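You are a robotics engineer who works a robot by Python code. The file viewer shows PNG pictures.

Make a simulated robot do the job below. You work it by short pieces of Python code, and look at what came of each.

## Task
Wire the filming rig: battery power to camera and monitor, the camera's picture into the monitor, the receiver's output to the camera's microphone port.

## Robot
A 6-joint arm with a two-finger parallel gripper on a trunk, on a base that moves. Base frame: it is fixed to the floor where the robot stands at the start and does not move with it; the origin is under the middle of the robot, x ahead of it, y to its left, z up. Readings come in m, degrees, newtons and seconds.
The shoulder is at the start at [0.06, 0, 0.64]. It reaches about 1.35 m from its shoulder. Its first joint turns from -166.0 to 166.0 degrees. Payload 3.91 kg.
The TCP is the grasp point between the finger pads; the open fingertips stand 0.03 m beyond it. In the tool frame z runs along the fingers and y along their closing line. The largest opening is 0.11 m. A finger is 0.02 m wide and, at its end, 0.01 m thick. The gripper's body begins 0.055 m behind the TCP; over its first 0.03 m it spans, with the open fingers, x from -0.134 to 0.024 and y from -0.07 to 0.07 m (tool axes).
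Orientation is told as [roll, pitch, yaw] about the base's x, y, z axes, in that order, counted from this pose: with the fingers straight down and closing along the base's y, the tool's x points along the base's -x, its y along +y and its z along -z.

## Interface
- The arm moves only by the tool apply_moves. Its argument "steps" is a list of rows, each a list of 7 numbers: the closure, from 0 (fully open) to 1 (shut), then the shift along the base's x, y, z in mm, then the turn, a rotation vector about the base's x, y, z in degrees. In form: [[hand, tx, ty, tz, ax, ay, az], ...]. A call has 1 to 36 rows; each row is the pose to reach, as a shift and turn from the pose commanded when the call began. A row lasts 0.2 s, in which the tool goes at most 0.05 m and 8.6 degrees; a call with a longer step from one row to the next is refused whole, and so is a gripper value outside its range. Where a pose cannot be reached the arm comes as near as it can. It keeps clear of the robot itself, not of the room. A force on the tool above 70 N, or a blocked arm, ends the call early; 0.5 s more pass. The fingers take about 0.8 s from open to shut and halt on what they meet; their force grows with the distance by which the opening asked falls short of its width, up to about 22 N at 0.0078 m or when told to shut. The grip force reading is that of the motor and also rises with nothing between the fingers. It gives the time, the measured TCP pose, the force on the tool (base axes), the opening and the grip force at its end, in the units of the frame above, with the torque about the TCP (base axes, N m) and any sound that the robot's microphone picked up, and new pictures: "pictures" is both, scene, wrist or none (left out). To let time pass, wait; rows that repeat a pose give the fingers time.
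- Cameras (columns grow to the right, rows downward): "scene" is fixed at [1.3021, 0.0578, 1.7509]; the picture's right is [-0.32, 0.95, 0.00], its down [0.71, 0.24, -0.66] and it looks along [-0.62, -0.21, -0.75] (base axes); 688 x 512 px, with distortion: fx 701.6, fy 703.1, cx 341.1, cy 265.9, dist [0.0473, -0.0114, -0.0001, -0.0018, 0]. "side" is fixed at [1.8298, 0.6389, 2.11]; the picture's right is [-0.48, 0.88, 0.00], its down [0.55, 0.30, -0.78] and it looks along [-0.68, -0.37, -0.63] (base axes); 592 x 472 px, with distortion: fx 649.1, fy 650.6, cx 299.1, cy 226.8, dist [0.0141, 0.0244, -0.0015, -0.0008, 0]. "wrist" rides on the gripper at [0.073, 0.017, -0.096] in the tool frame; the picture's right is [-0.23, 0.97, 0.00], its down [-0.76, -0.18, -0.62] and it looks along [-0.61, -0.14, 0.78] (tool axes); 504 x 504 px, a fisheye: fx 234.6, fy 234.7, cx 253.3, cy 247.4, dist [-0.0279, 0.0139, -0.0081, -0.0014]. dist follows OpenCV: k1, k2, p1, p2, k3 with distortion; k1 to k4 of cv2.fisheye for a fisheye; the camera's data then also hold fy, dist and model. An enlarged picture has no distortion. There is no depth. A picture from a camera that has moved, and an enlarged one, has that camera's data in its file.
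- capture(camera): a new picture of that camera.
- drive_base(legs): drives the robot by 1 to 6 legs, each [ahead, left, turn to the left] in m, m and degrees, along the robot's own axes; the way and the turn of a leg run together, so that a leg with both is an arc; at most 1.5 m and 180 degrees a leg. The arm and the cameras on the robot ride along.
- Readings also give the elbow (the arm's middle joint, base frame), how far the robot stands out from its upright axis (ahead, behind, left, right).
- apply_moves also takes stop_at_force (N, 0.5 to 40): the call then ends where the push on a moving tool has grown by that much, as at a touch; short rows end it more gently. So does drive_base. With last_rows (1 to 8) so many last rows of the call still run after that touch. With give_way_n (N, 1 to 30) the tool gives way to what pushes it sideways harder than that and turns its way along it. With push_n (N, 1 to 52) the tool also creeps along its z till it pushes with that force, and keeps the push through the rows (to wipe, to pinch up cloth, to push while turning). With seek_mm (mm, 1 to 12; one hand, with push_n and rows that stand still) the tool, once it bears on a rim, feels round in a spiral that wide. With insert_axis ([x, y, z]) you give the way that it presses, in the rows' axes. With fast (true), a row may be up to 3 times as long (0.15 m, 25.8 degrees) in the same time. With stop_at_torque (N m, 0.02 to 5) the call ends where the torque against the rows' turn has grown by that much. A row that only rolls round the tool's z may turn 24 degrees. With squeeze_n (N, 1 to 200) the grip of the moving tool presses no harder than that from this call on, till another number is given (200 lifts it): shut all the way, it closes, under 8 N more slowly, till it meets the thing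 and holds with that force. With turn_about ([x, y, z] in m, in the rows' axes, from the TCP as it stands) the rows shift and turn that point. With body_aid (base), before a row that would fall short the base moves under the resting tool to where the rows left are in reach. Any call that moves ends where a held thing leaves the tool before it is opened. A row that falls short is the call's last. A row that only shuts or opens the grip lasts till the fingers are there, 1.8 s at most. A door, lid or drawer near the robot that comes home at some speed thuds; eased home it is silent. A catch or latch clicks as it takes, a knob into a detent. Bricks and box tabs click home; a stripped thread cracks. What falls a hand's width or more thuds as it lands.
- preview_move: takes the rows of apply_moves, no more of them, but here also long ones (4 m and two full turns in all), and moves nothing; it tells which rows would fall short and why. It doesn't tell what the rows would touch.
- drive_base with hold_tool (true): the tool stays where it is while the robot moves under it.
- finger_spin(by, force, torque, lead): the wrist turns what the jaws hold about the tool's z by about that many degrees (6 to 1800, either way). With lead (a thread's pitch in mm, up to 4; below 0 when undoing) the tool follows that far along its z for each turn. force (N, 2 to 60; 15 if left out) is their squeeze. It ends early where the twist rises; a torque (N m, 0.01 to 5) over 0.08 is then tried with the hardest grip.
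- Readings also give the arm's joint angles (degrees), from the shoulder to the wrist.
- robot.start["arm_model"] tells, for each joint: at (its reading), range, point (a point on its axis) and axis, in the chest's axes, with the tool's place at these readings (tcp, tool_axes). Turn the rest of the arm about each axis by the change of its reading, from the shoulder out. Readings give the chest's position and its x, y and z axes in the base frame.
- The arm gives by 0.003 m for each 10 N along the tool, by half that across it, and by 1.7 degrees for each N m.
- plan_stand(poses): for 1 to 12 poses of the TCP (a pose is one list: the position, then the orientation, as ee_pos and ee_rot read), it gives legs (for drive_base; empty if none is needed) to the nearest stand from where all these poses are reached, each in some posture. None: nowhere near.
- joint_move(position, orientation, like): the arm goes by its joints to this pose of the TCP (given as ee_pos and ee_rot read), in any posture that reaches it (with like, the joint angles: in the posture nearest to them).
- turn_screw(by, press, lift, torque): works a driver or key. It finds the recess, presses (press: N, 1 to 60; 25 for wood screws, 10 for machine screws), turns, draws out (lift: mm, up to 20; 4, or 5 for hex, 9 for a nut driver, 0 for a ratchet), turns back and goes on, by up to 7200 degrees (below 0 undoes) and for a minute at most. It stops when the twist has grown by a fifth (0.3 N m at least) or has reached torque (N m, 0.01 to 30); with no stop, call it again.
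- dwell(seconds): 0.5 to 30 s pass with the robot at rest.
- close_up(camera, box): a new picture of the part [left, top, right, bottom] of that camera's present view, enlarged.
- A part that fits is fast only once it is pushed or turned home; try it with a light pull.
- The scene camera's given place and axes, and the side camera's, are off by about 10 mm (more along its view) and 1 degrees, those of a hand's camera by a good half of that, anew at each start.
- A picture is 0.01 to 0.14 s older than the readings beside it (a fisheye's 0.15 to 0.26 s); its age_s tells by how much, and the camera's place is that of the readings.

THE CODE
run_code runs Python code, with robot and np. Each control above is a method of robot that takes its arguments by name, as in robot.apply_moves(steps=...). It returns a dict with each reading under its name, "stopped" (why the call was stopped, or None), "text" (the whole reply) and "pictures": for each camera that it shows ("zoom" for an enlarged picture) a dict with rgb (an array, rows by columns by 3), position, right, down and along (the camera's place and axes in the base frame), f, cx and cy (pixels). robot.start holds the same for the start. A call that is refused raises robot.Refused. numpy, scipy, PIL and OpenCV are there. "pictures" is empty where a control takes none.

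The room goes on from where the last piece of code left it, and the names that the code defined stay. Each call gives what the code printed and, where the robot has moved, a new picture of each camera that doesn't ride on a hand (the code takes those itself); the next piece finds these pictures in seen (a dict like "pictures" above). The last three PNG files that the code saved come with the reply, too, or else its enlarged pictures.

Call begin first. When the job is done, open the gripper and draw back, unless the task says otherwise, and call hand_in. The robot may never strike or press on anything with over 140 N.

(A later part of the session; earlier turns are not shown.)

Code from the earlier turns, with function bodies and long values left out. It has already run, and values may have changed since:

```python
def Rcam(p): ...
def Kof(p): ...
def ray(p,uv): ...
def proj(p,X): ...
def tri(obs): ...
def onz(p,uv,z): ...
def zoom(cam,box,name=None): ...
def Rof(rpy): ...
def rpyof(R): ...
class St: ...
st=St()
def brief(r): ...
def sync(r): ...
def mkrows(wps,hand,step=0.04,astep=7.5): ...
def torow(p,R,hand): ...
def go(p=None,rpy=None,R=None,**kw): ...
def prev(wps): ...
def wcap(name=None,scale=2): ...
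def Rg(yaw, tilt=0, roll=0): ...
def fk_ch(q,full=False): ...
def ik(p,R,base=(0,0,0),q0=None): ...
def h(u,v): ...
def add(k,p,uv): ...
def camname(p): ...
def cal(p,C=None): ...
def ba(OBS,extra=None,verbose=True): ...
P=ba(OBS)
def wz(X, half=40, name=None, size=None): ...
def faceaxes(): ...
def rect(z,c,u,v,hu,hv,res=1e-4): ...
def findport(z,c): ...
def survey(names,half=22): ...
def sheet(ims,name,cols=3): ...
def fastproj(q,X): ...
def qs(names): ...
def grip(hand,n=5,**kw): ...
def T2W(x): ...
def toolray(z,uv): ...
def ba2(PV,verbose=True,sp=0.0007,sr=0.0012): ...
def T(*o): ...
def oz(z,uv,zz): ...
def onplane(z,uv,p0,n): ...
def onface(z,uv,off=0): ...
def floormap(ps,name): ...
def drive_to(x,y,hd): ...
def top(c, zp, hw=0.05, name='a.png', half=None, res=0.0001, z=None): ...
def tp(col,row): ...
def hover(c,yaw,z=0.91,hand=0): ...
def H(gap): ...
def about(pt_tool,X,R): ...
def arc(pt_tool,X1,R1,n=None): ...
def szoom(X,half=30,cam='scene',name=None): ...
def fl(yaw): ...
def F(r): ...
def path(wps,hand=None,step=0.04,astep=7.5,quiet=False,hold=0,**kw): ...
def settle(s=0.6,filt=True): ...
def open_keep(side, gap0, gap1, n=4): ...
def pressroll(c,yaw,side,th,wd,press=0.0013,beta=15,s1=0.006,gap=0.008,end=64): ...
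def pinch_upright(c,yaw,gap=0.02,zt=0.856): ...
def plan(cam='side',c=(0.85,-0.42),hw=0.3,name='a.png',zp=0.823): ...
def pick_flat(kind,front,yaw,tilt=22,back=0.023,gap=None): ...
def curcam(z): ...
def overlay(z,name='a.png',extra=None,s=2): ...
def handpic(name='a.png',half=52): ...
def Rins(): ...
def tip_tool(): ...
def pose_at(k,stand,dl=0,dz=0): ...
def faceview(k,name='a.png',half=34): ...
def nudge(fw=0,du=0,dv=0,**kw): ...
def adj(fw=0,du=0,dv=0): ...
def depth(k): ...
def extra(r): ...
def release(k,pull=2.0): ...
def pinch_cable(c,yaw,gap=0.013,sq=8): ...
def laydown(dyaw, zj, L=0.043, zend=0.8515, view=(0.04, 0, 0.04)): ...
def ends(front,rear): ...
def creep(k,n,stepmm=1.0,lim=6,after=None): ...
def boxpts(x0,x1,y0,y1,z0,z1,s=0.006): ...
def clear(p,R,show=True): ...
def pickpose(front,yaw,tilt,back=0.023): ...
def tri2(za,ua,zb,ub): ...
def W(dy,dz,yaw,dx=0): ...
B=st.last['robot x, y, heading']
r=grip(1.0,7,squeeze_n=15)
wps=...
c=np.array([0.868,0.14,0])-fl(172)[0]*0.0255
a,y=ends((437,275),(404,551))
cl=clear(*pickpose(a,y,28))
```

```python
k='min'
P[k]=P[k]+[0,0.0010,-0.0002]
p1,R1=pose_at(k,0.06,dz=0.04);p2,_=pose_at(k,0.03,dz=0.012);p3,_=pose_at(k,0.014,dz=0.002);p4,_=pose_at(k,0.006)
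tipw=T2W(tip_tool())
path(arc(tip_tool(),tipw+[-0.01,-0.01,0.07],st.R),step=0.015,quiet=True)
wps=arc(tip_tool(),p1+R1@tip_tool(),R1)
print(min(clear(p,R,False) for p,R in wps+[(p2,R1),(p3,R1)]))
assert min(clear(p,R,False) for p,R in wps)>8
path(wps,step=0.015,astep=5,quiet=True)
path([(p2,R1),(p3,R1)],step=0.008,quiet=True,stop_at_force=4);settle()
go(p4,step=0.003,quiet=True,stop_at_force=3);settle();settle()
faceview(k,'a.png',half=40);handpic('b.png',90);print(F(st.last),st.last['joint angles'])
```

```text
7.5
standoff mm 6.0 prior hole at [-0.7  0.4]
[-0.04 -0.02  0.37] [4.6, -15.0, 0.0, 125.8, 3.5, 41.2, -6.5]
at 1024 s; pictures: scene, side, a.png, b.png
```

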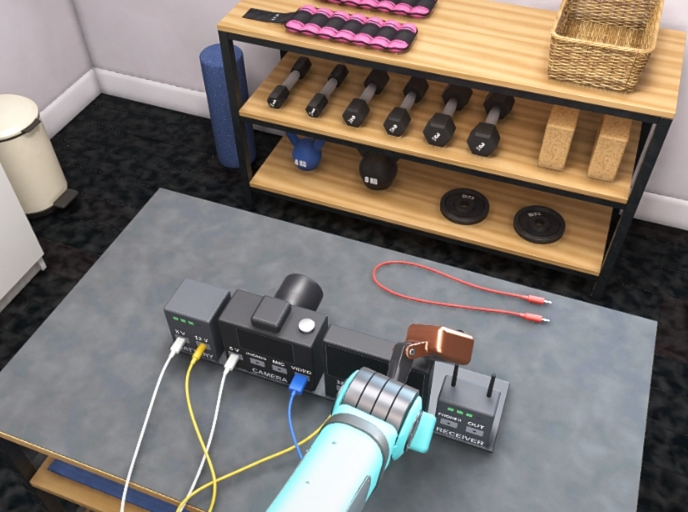

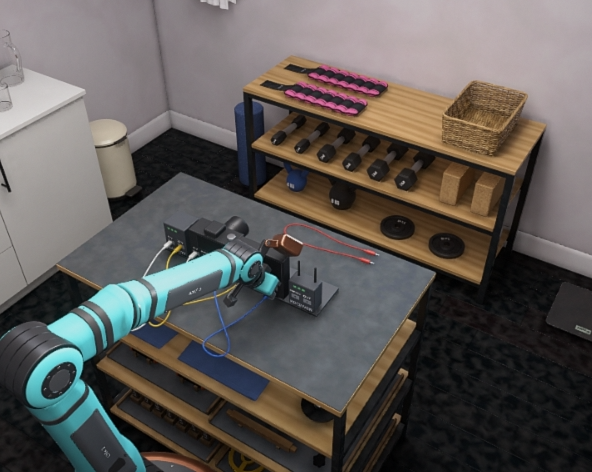

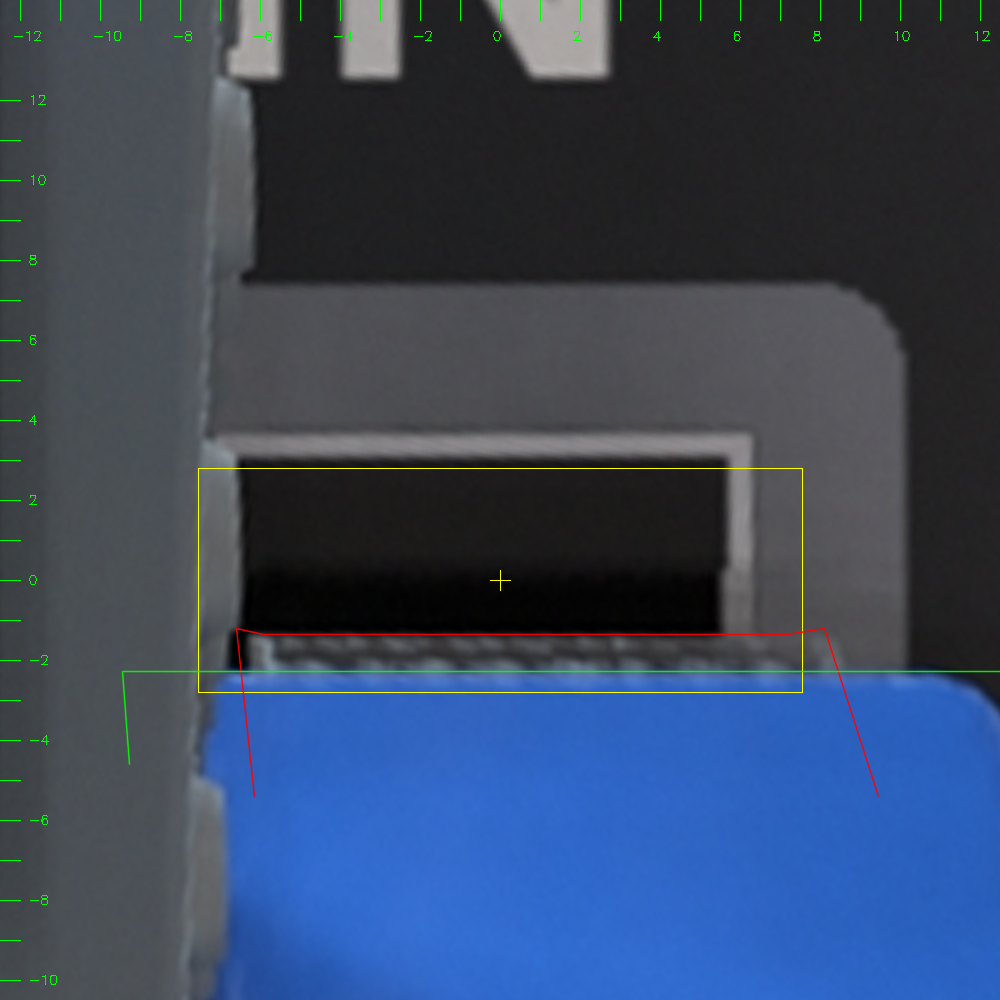

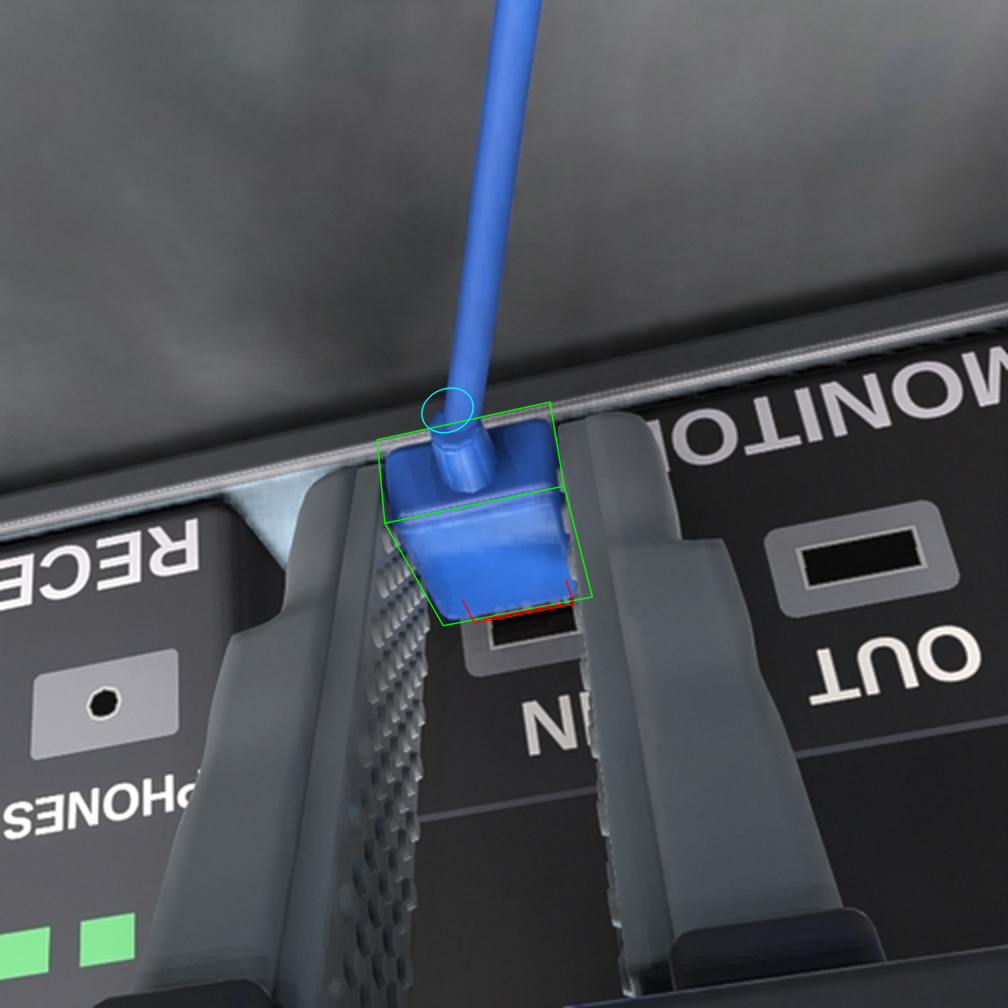

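```python
nudge(1.5,-1.8,0.1);settle(filt=False)
faceview(k,'b.png',half=40)
creep(k,3,lim=3);settle(filt=False)
faceview(k,'a.png',half=40);
```

```text
standoff mm 4.4 prior hole at [1.3 0.6]
depth -2.3  F back 0.2 u -0.2 v 0.1 0.0191 []
depth -3.1  F back 0.1 u -0.3 v 0.1 0.0191 []
depth -2.0  F back 0.2 u -0.0 v -0.2 0.0191 []
standoff mm 1.8 prior hole at [ 1.5 -0.5]
at 1028 s; pictures: scene, side, b.png, a.png
```

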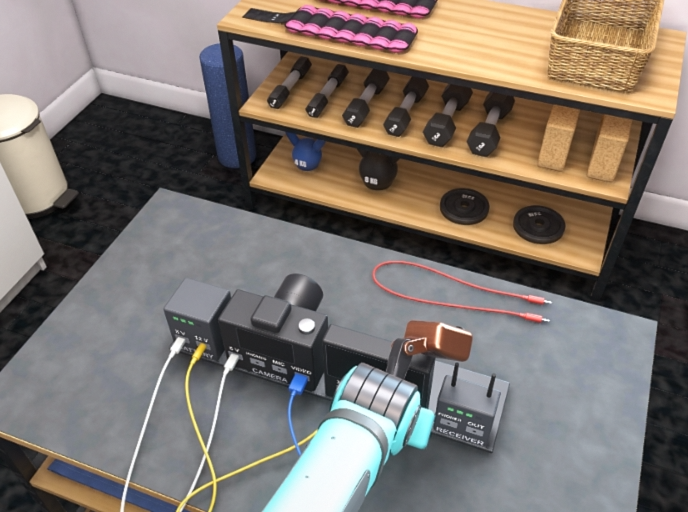

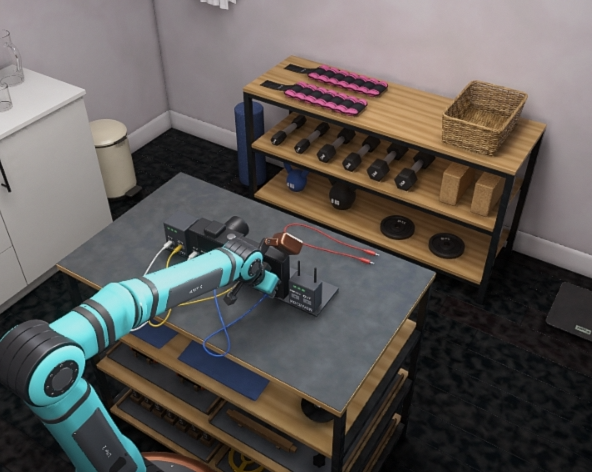

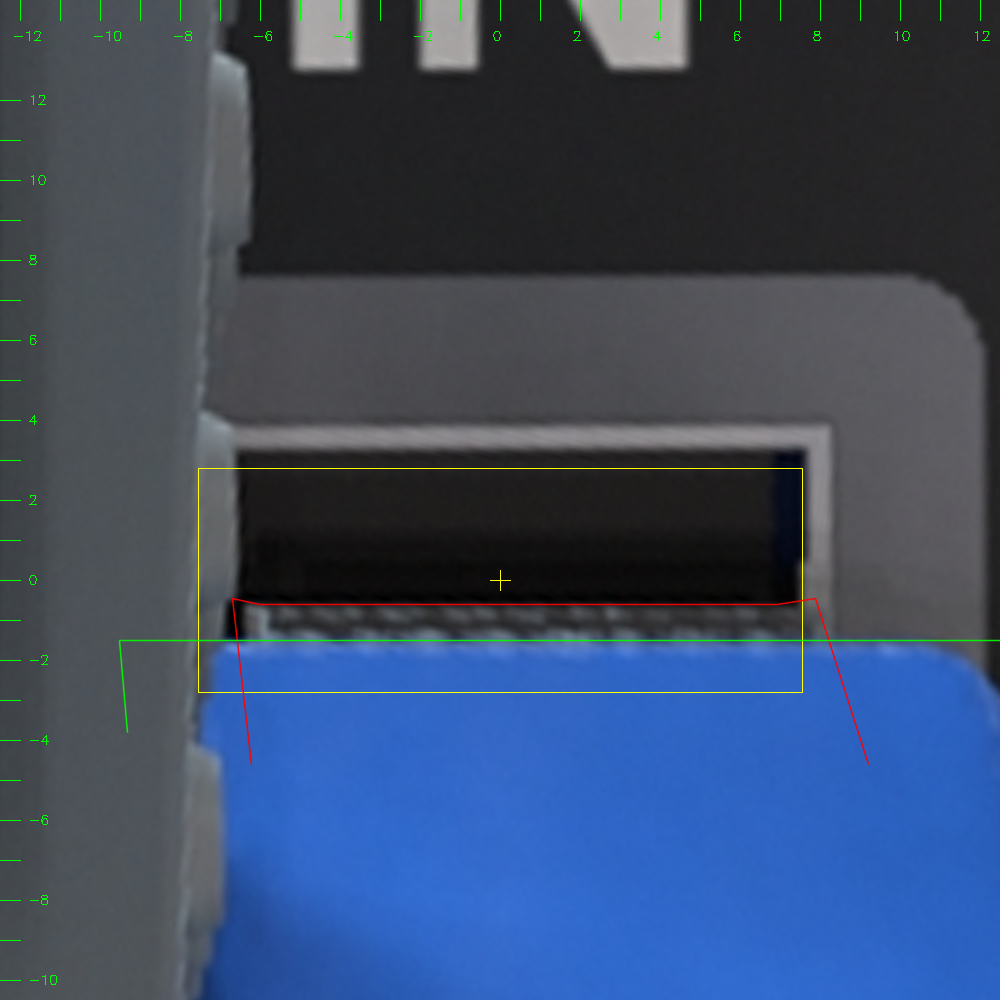

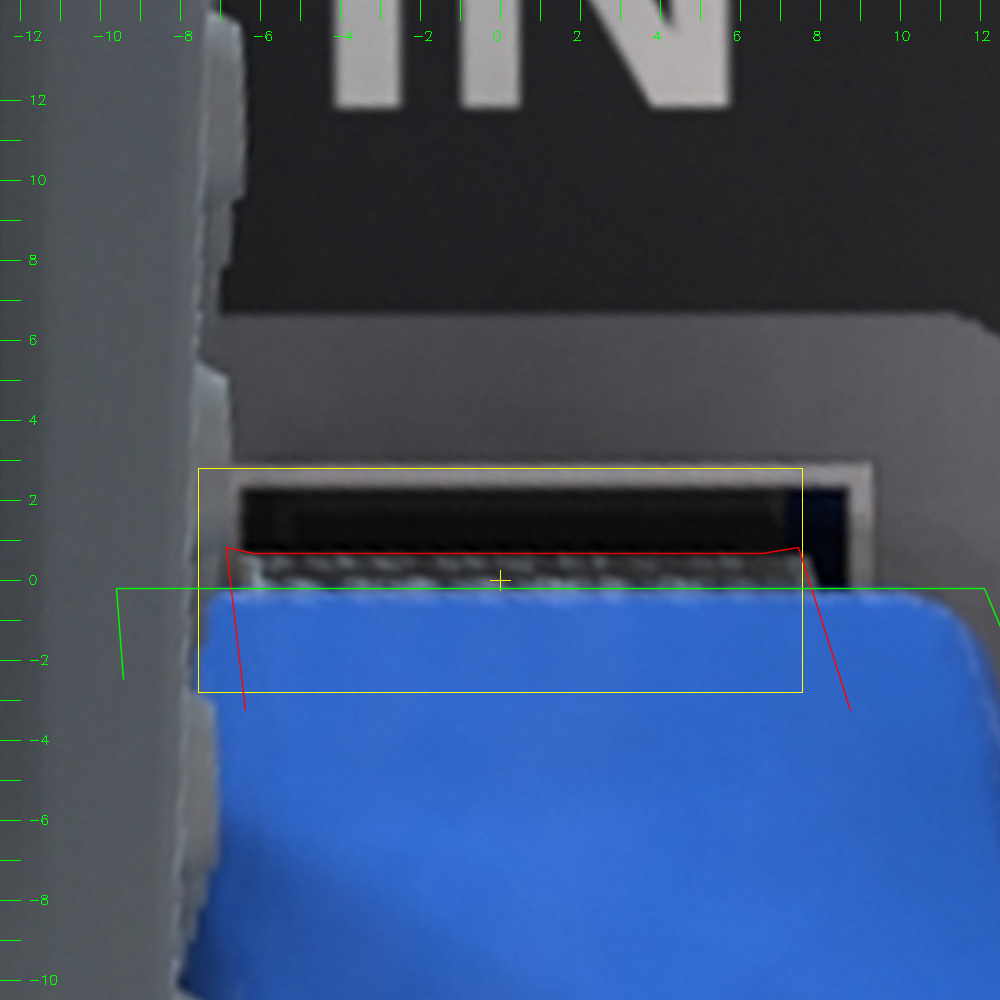

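```python
nudge(0.5,0.7,-0.1);settle(filt=False)
faceview(k,'b.png',half=40)
creep(k,3,lim=3);settle(filt=False)
faceview(k,'a.png',half=40);
```

```text
standoff mm 1.2 prior hole at [ 0.9 -0.1]
depth -0.5  F back 2.0 u 0.4 v 0.4 0.0191 []
depth -0.5  F back 2.6 u 0.4 v 0.3 0.0191 []
depth 1.0  F back 3.6 u 0.4 v 2.2 0.0191 []
standoff mm -1.6 prior hole at [0.9 0.1]
at 1033 s; pictures: scene, side, b.png, a.png
```

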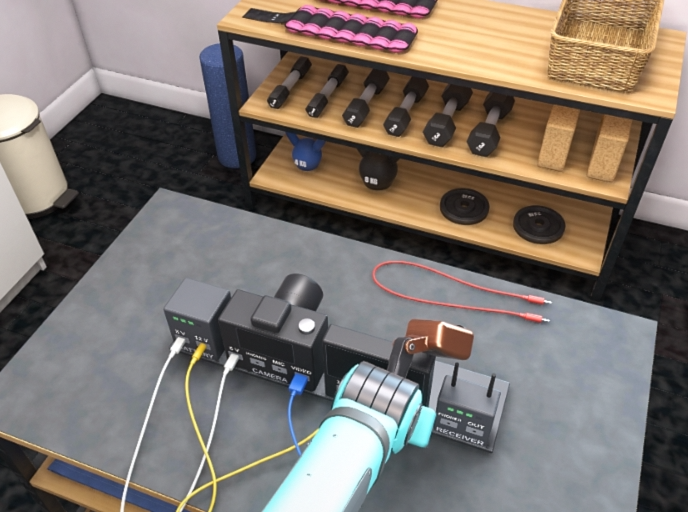

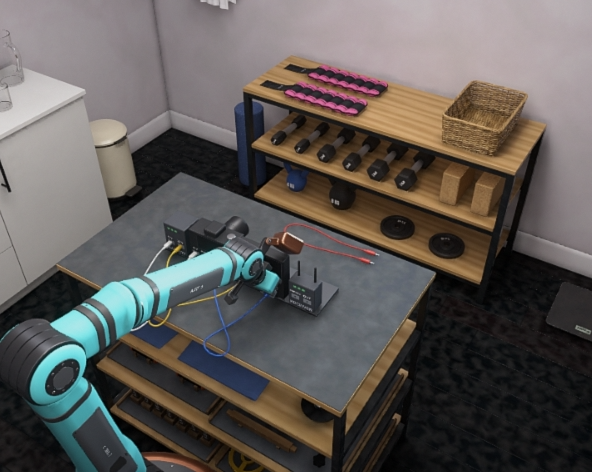

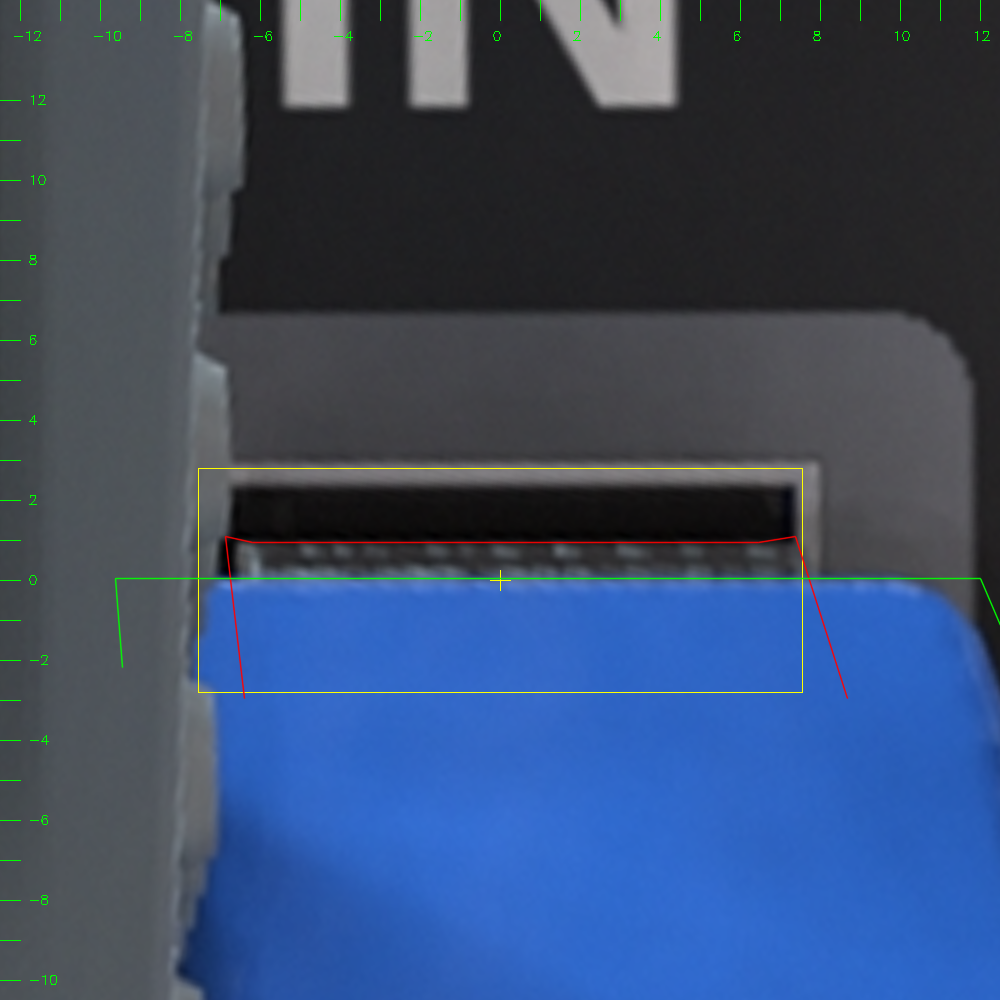

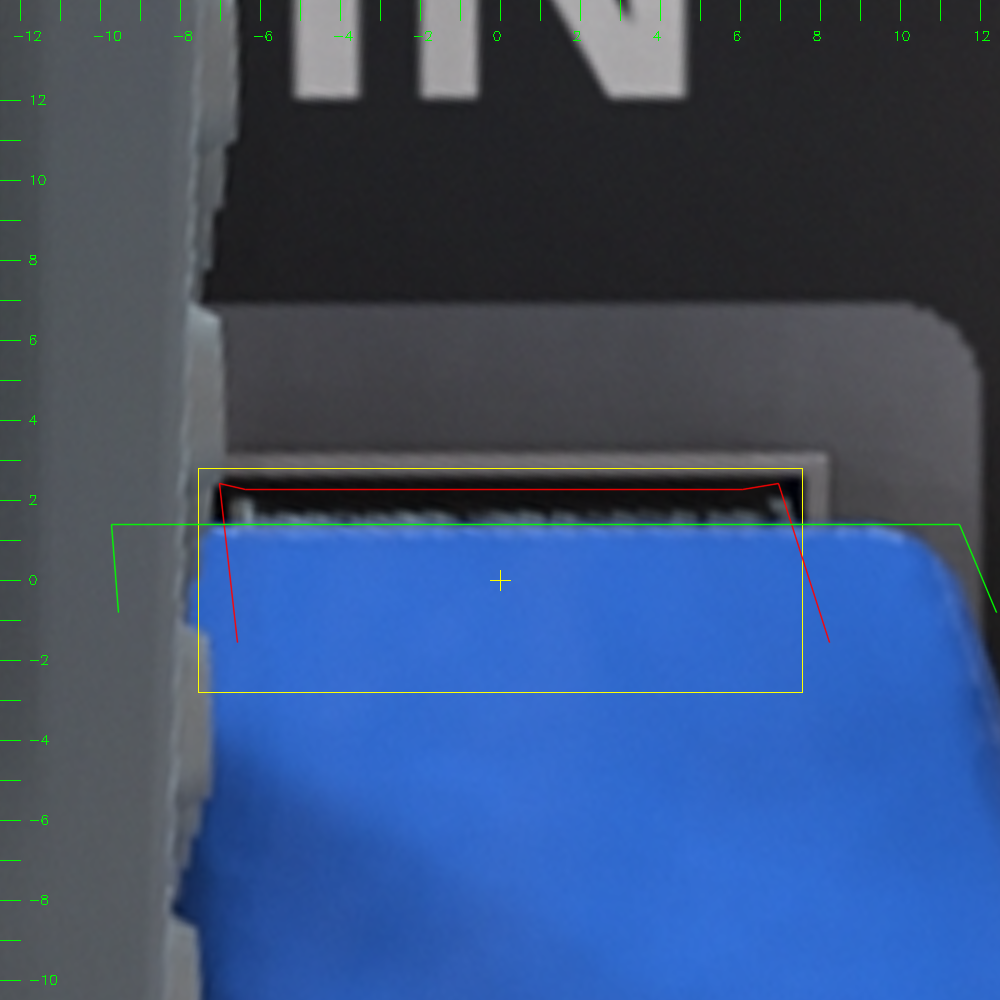

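```python
sn=creep(k,14,lim=18);print(sn)
faceview(k,'a.png',half=40);
```

```text
depth 1.4  F back 5.6 u 0.6 v 2.1 0.0191 []
depth 1.8  F back 6.3 u 0.3 v 2.1 0.0191 []
depth 3.3  F back 9.2 u -0.3 v 1.7 0.0191 []
depth 3.6  F back 10.6 u -0.5 v 1.4 0.0191 []
depth 5.1  F back 9.1 u -0.1 v 1.5 0.0191 []
depth 5.9  F back 9.0 u -0.0 v 0.8 0.0191 ['heard: snap']
depth 7.3  F back 9.2 u 1.0 v 1.5 0.0191 []
depth 8.2  F back 9.5 u -0.5 v 1.3 0.0191 []
depth 8.2  F back 10.0 u -0.3 v 0.7 0.0191 []
depth 8.3  F back 14.3 u 0.1 v 1.1 0.0191 []
True
standoff mm -10.3 prior hole at [ 0.9 -0.3]
at 1042 s; pictures: scene, side, a.png
```

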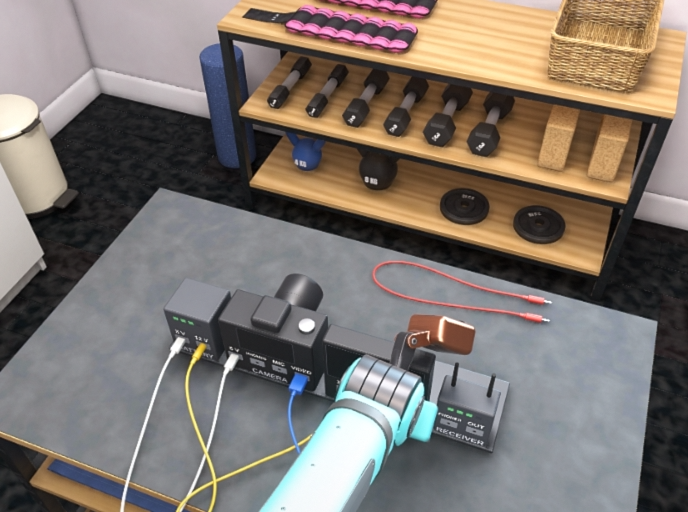

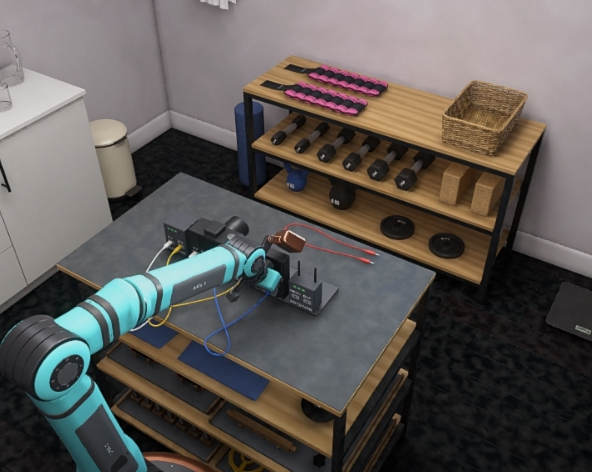

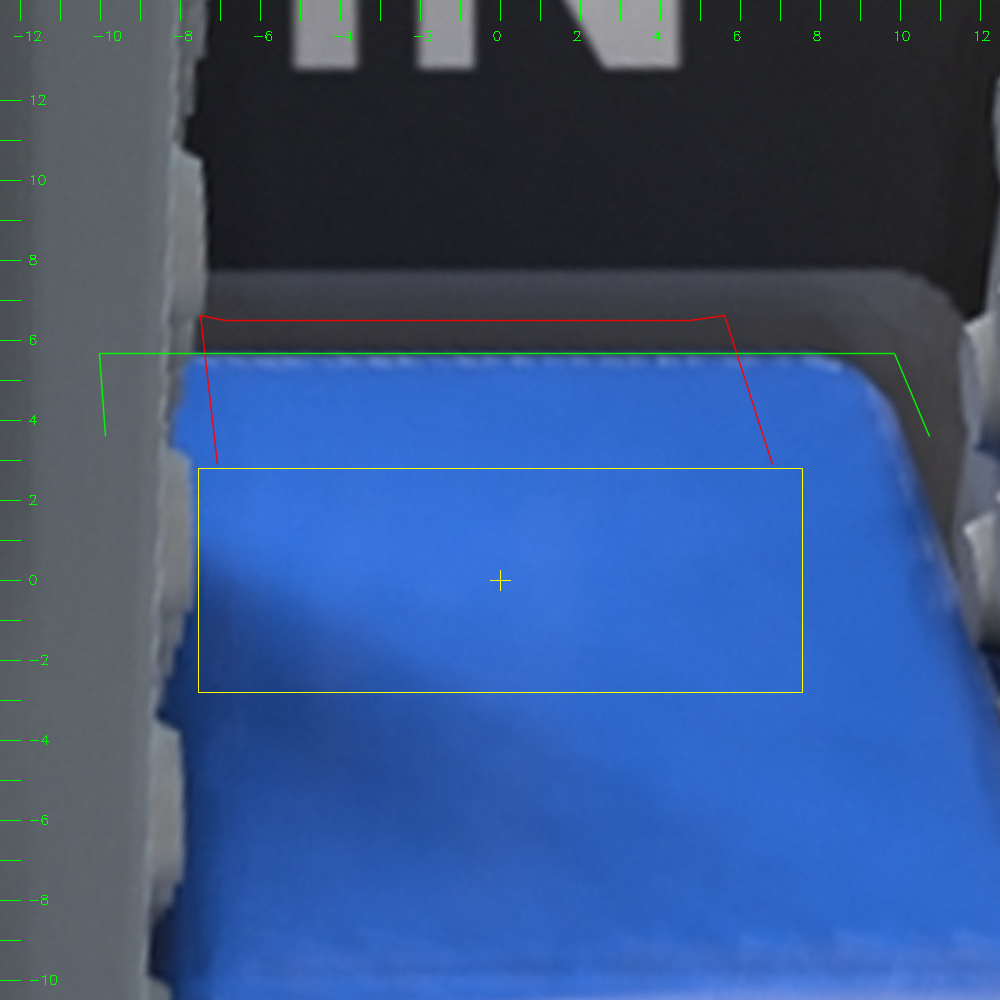

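```python
release(k)
go(st.p+[0.01,0,0.10],quiet=True)
szoom(P['mout'],45,'side','b.png')
go([0.80,-0.08,1.10],R=Rg(180,0),quiet=True,hand=H(0.05))
go([0.50,-0.15,1.08],quiet=True)
go([0.44,-0.155,0.92],quiet=True);settle()
top((0.485,-0.16),0.822,0.05,'a.png',res=1.2e-4);
```

```text
depth 8.3  F back 12.5 u -0.7 v -1.1 []
depth 8.3  F back 8.3 u 0.4 v -1.4 []
depth 8.2  F back 7.0 u 0.5 v -1.7 []
depth 8.2  F back 4.3 u 0.1 v 0.8 []
depth 8.3  F back 0.2 u -1.3 v 2.5 []
depth 8.3  F back -5.3 u -0.1 v 3.1 []
[ 0.   -0.09  0.05] []
[]
at 1061 s; pictures: scene, side, b.png, a.png
```

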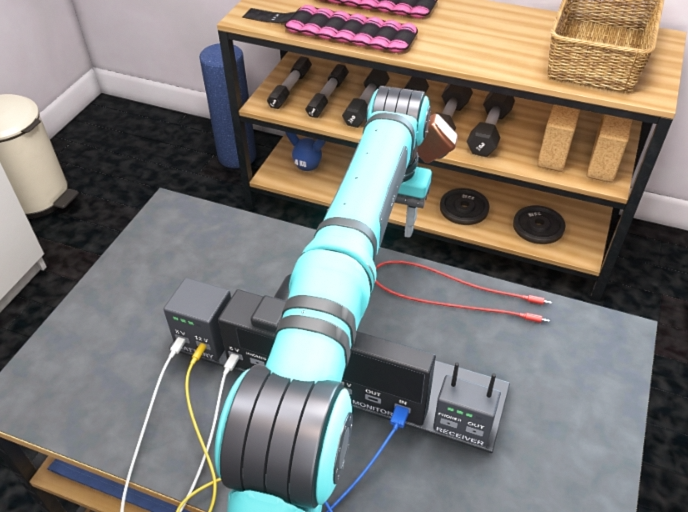

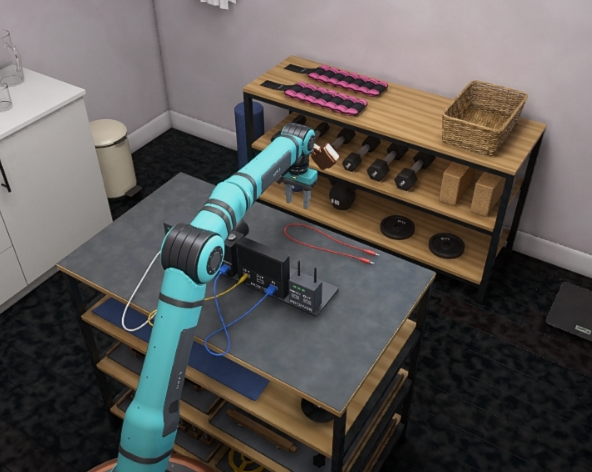

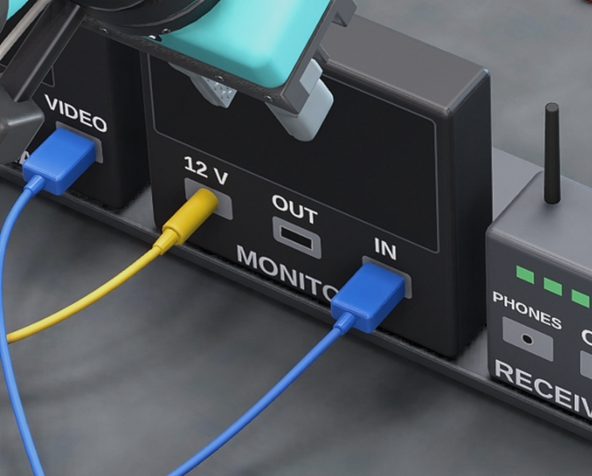

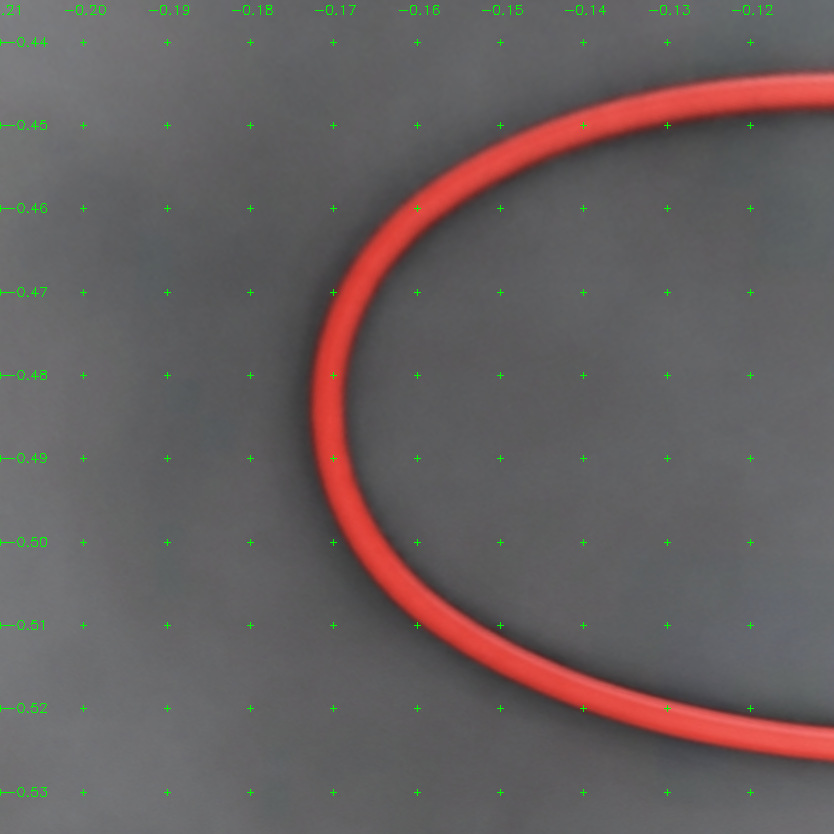

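```python
clear([0.483,-0.170,0.85],Rg(180,0))
pinch_cable((0.483,-0.1698),180,gap=0.016,sq=12)
go([0.485,-0.165,0.90],step=0.01,quiet=True);settle();print(st.last['finger_gap'])
assert st.last['finger_gap']>0.002
wps=[(np.array([0.486+0.03*i/7,0.108-0.28*np.cos(np.radians(a)),0.85+0.28*np.sin(np.radians(a))]),Rg(180,0)) for i,a in enumerate((20,28,36,44,52,60,66,70))]
wps+=[(np.array([0.525,0.04,1.15]),Rg(180,3)),(np.array([0.535,0.08,1.19]),Rg(180,5))]
path(wps,step=0.015,quiet=True);settle(1.5)
wcap('a.png');szoom([0.535,0.08,1.02],130,'side','b.png');print(st.last['finger_gap'],F(st.last))
```

```text
[(48.8, 'cam', 'lens'), (83.4, 'copper', 'table'), (85.0, 'bar', 'table')]
gap 0.0033 [0.06 0.   0.5 ]
0.0033
0.0033 [-0.22 -0.07 -0.27]
at 1083 s; pictures: scene, side, a.png, b.png
```

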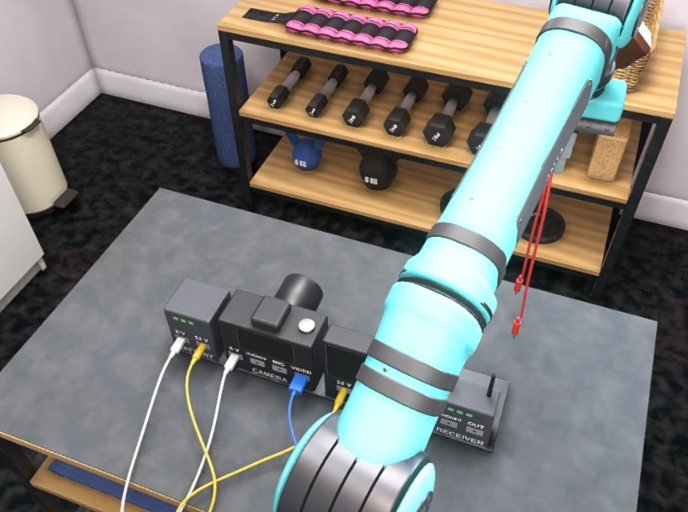

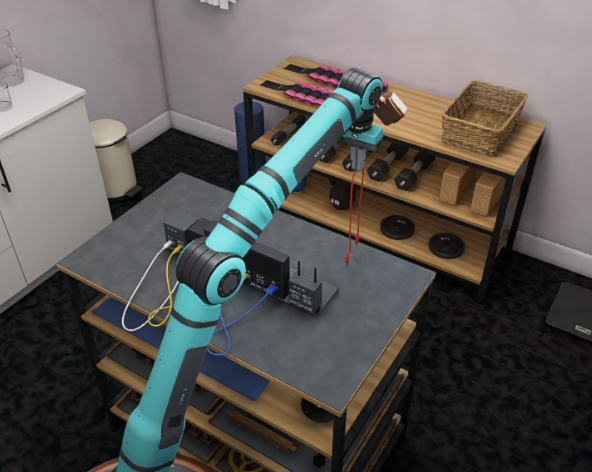

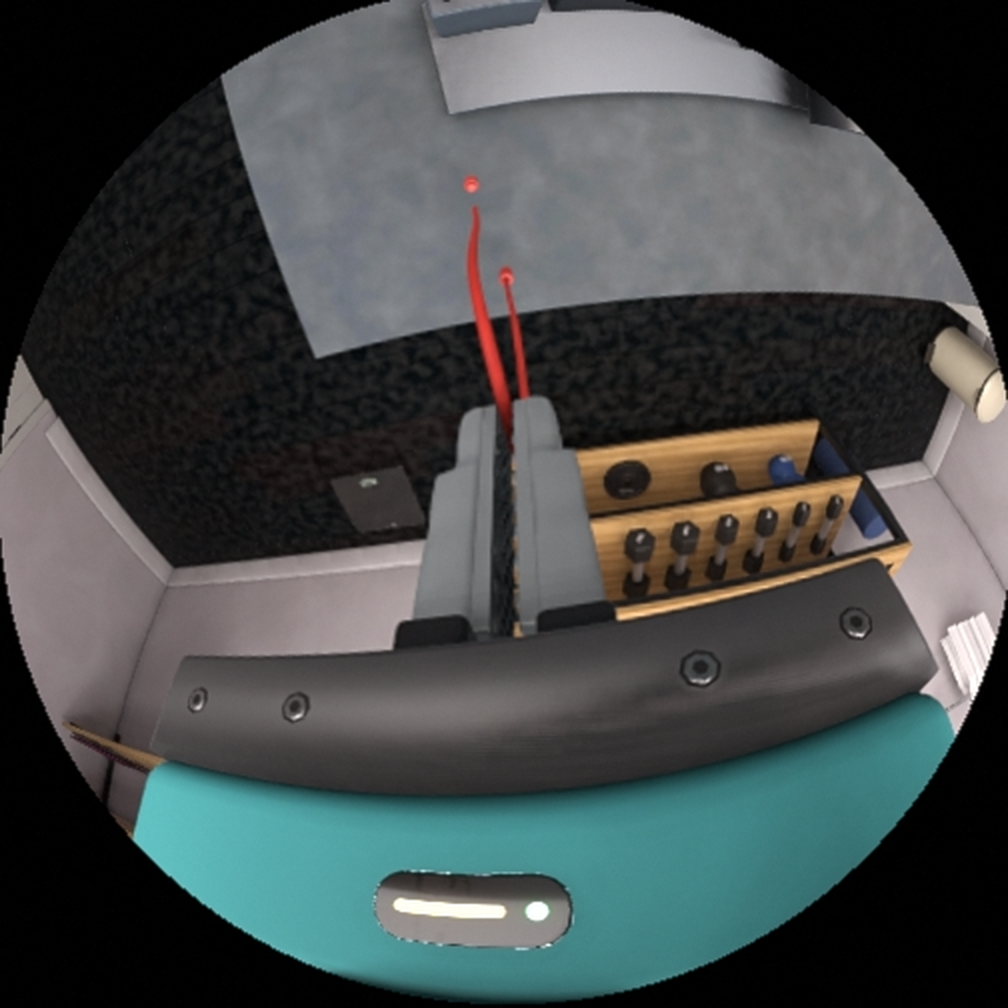

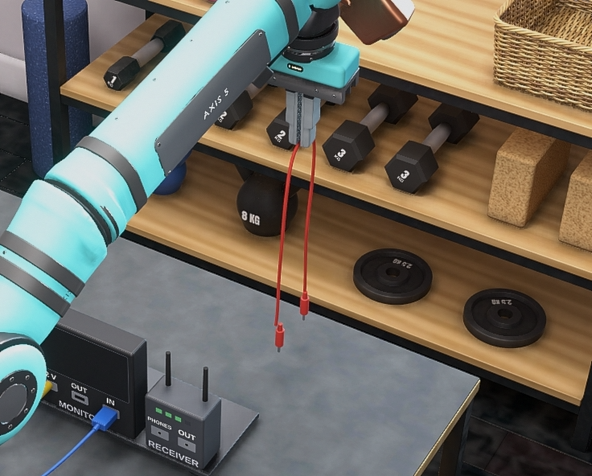

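```python
path([(np.array([0.54,0.15,1.19]),Rg(180,5)),(np.array([0.56,0.19,1.19]),Rg(180,5)),(np.array([0.62,0.20,1.195]),Rg(180,3)),(np.array([0.80,0.20,1.20]),Rg(180,0)),(np.array([0.87,0.17,1.20]),Rg(180,0)),(np.array([0.895,0.10,1.19]),Rg(180,0)),(np.array([0.895,-0.02,1.17]),Rg(180,0))],step=0.02,astep=4,quiet=True);settle(3)
z1=szoom([0.895,-0.02,0.87],60,'side','b.png');top((0.895,-0.02),0.883,0.07,'a.png',res=1.6e-4);
```

```text
at 1100 s; pictures: scene, side, b.png, a.png
```

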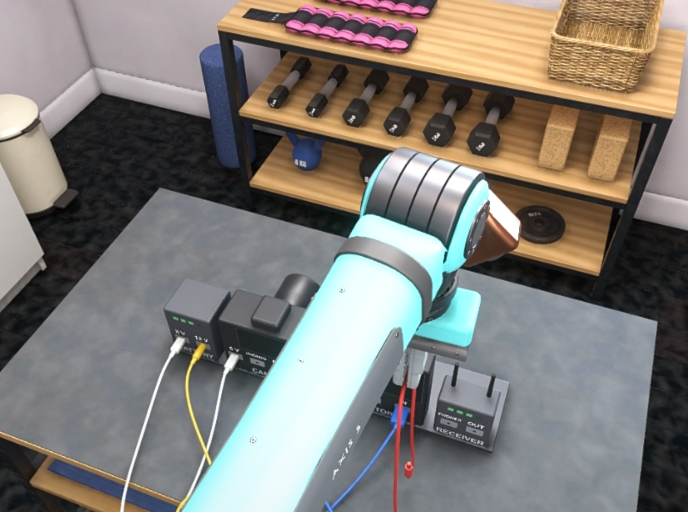

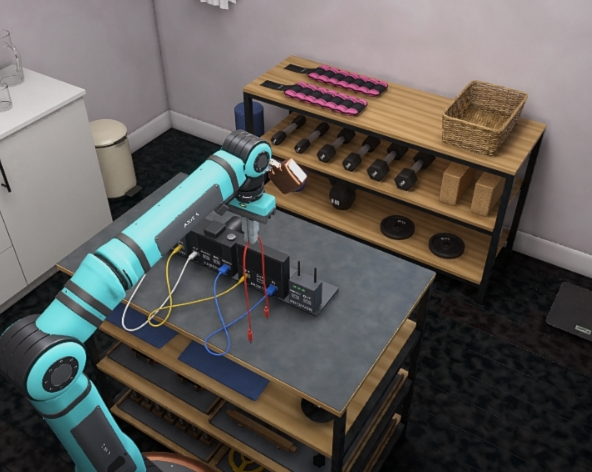

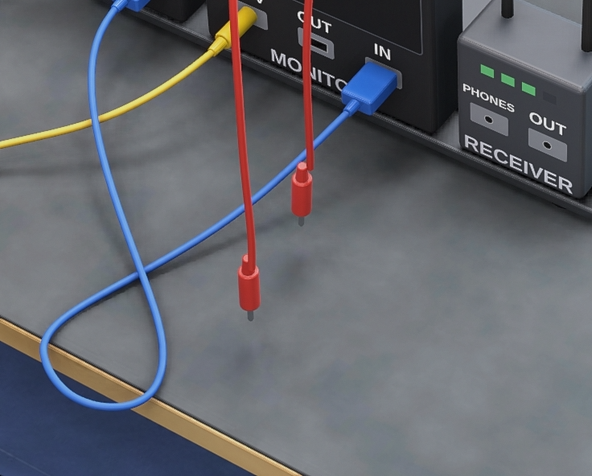

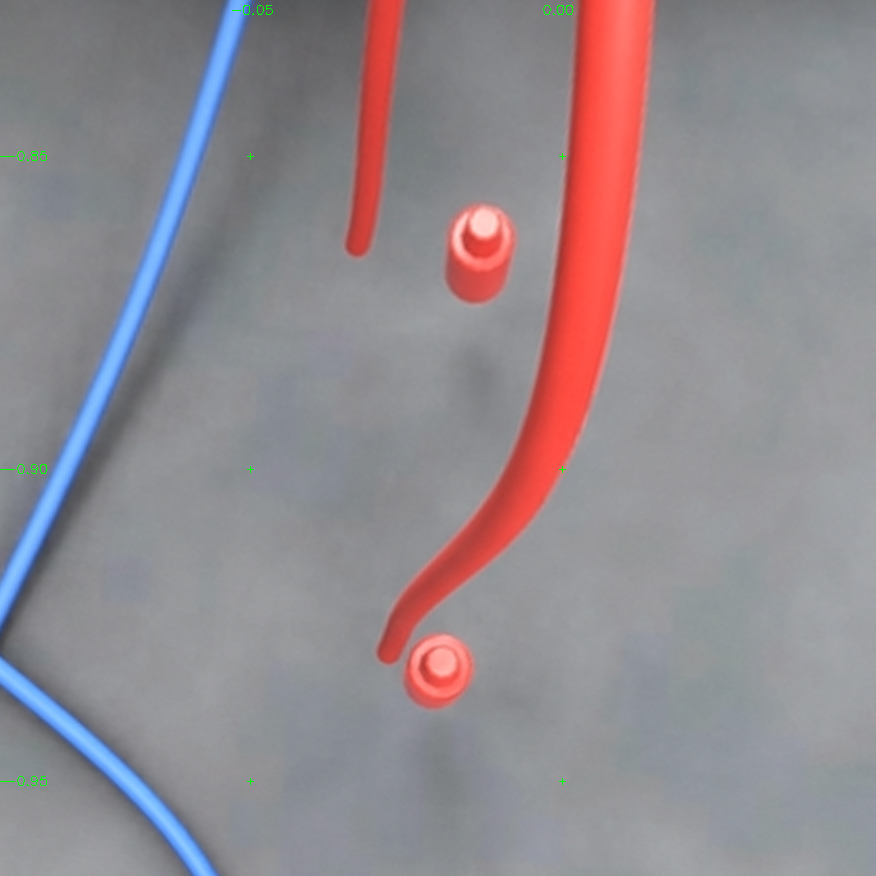

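```python
settle(12)
z1=szoom([0.895,-0.02,0.87],40,'side','b.png');top((0.895,-0.02),0.883,0.07,'a.png',res=1.6e-4);print(st.last['text'][-300:])
```

```text
les: [8.3, -13.7, 0.0, 92.7, 0.4, 101.0, -10.7]
elbow: [1.414, -0.1151, 1.2282]
robot x, y, heading: [1.384, -0.1037, 177.8]
stands out: [0.629, 0.305, 0.305, 0.305]
chest position: [1.3224, -0.0952, 0.6394]
chest axes: [[-0.9994, 0.0355, -0.0018], [-0.0355, -0.9994, 0.0001], [-0.0018, 0.0002, 1.0]]
at 1118 s; pictures: scene, side, b.png, a.png
```

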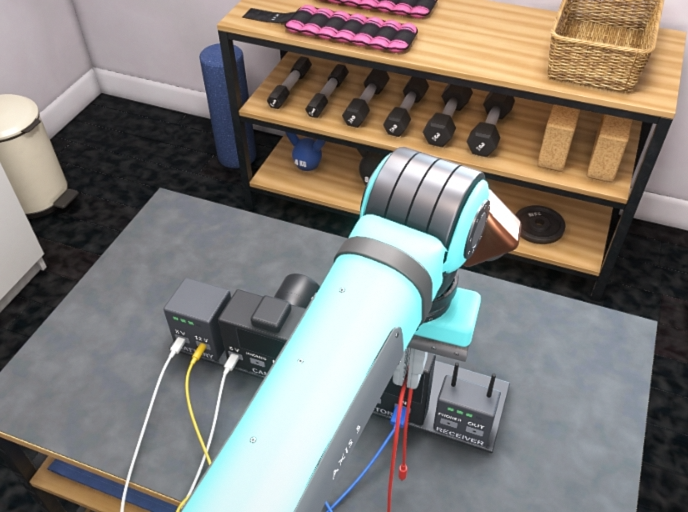

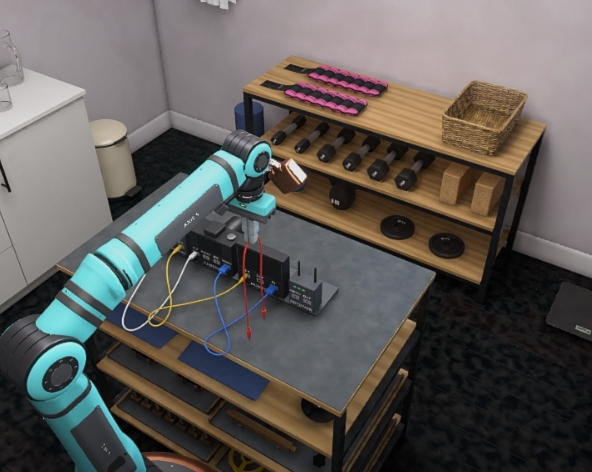

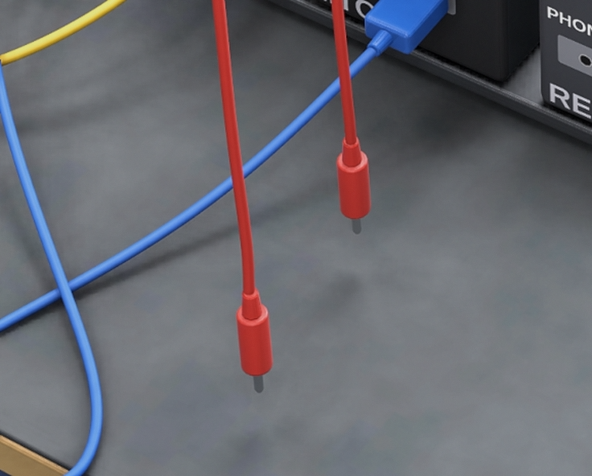

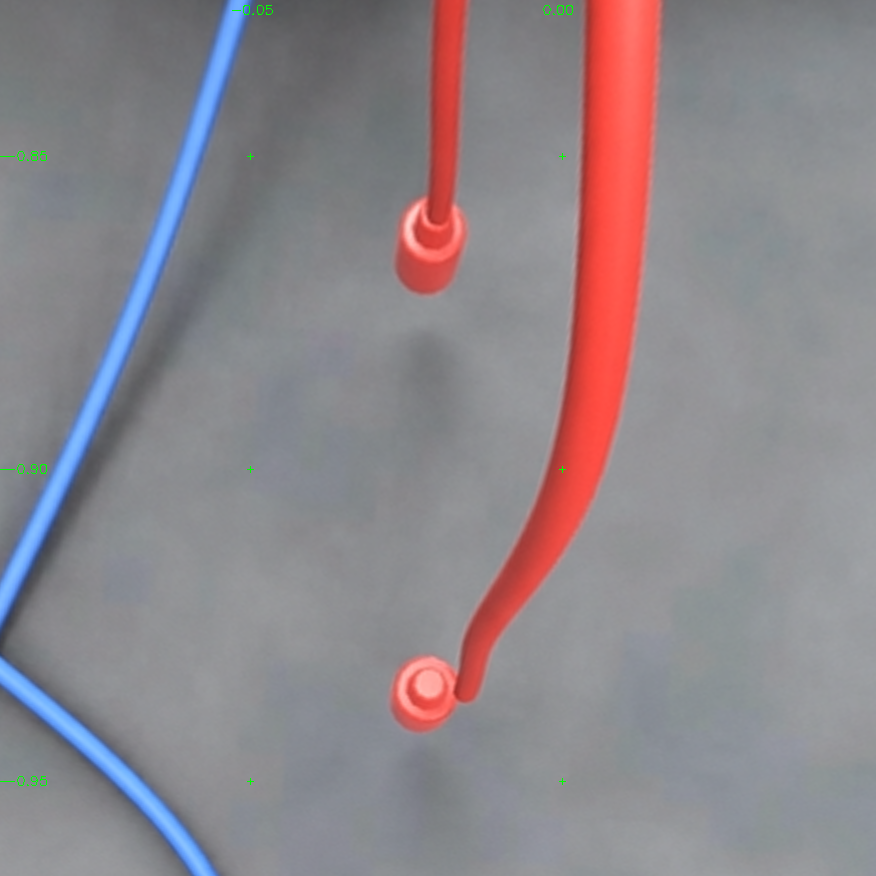

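```python
p0=np.array([0.895,-0.015,1.143])
ims=[]
for seg in ([W(0,0.008,180),W(0.01,-0.001,180),W(0.03,-0.007,180),W(0.05,-0.016,180),W(0.07,-0.03,180)],[W(0.10,-0.055,180),W(0.13,-0.08,180)],[W(0.16,-0.11,180),W(0.19,-0.145,180),W(0.215,-0.185,180)],[W(0.24,-0.225,180),W(0.255,-0.26,180),W(0.268,-0.287,180)]):
    path(seg,step=0.008,quiet=True);settle(1);ims.append(szoom([0.89,0.06,0.85],75,'side')['rgb'])
sheet(ims,'a.png',2);wcap('b.png');
```

```text
at 1138 s; pictures: scene, side, a.png, b.png
```

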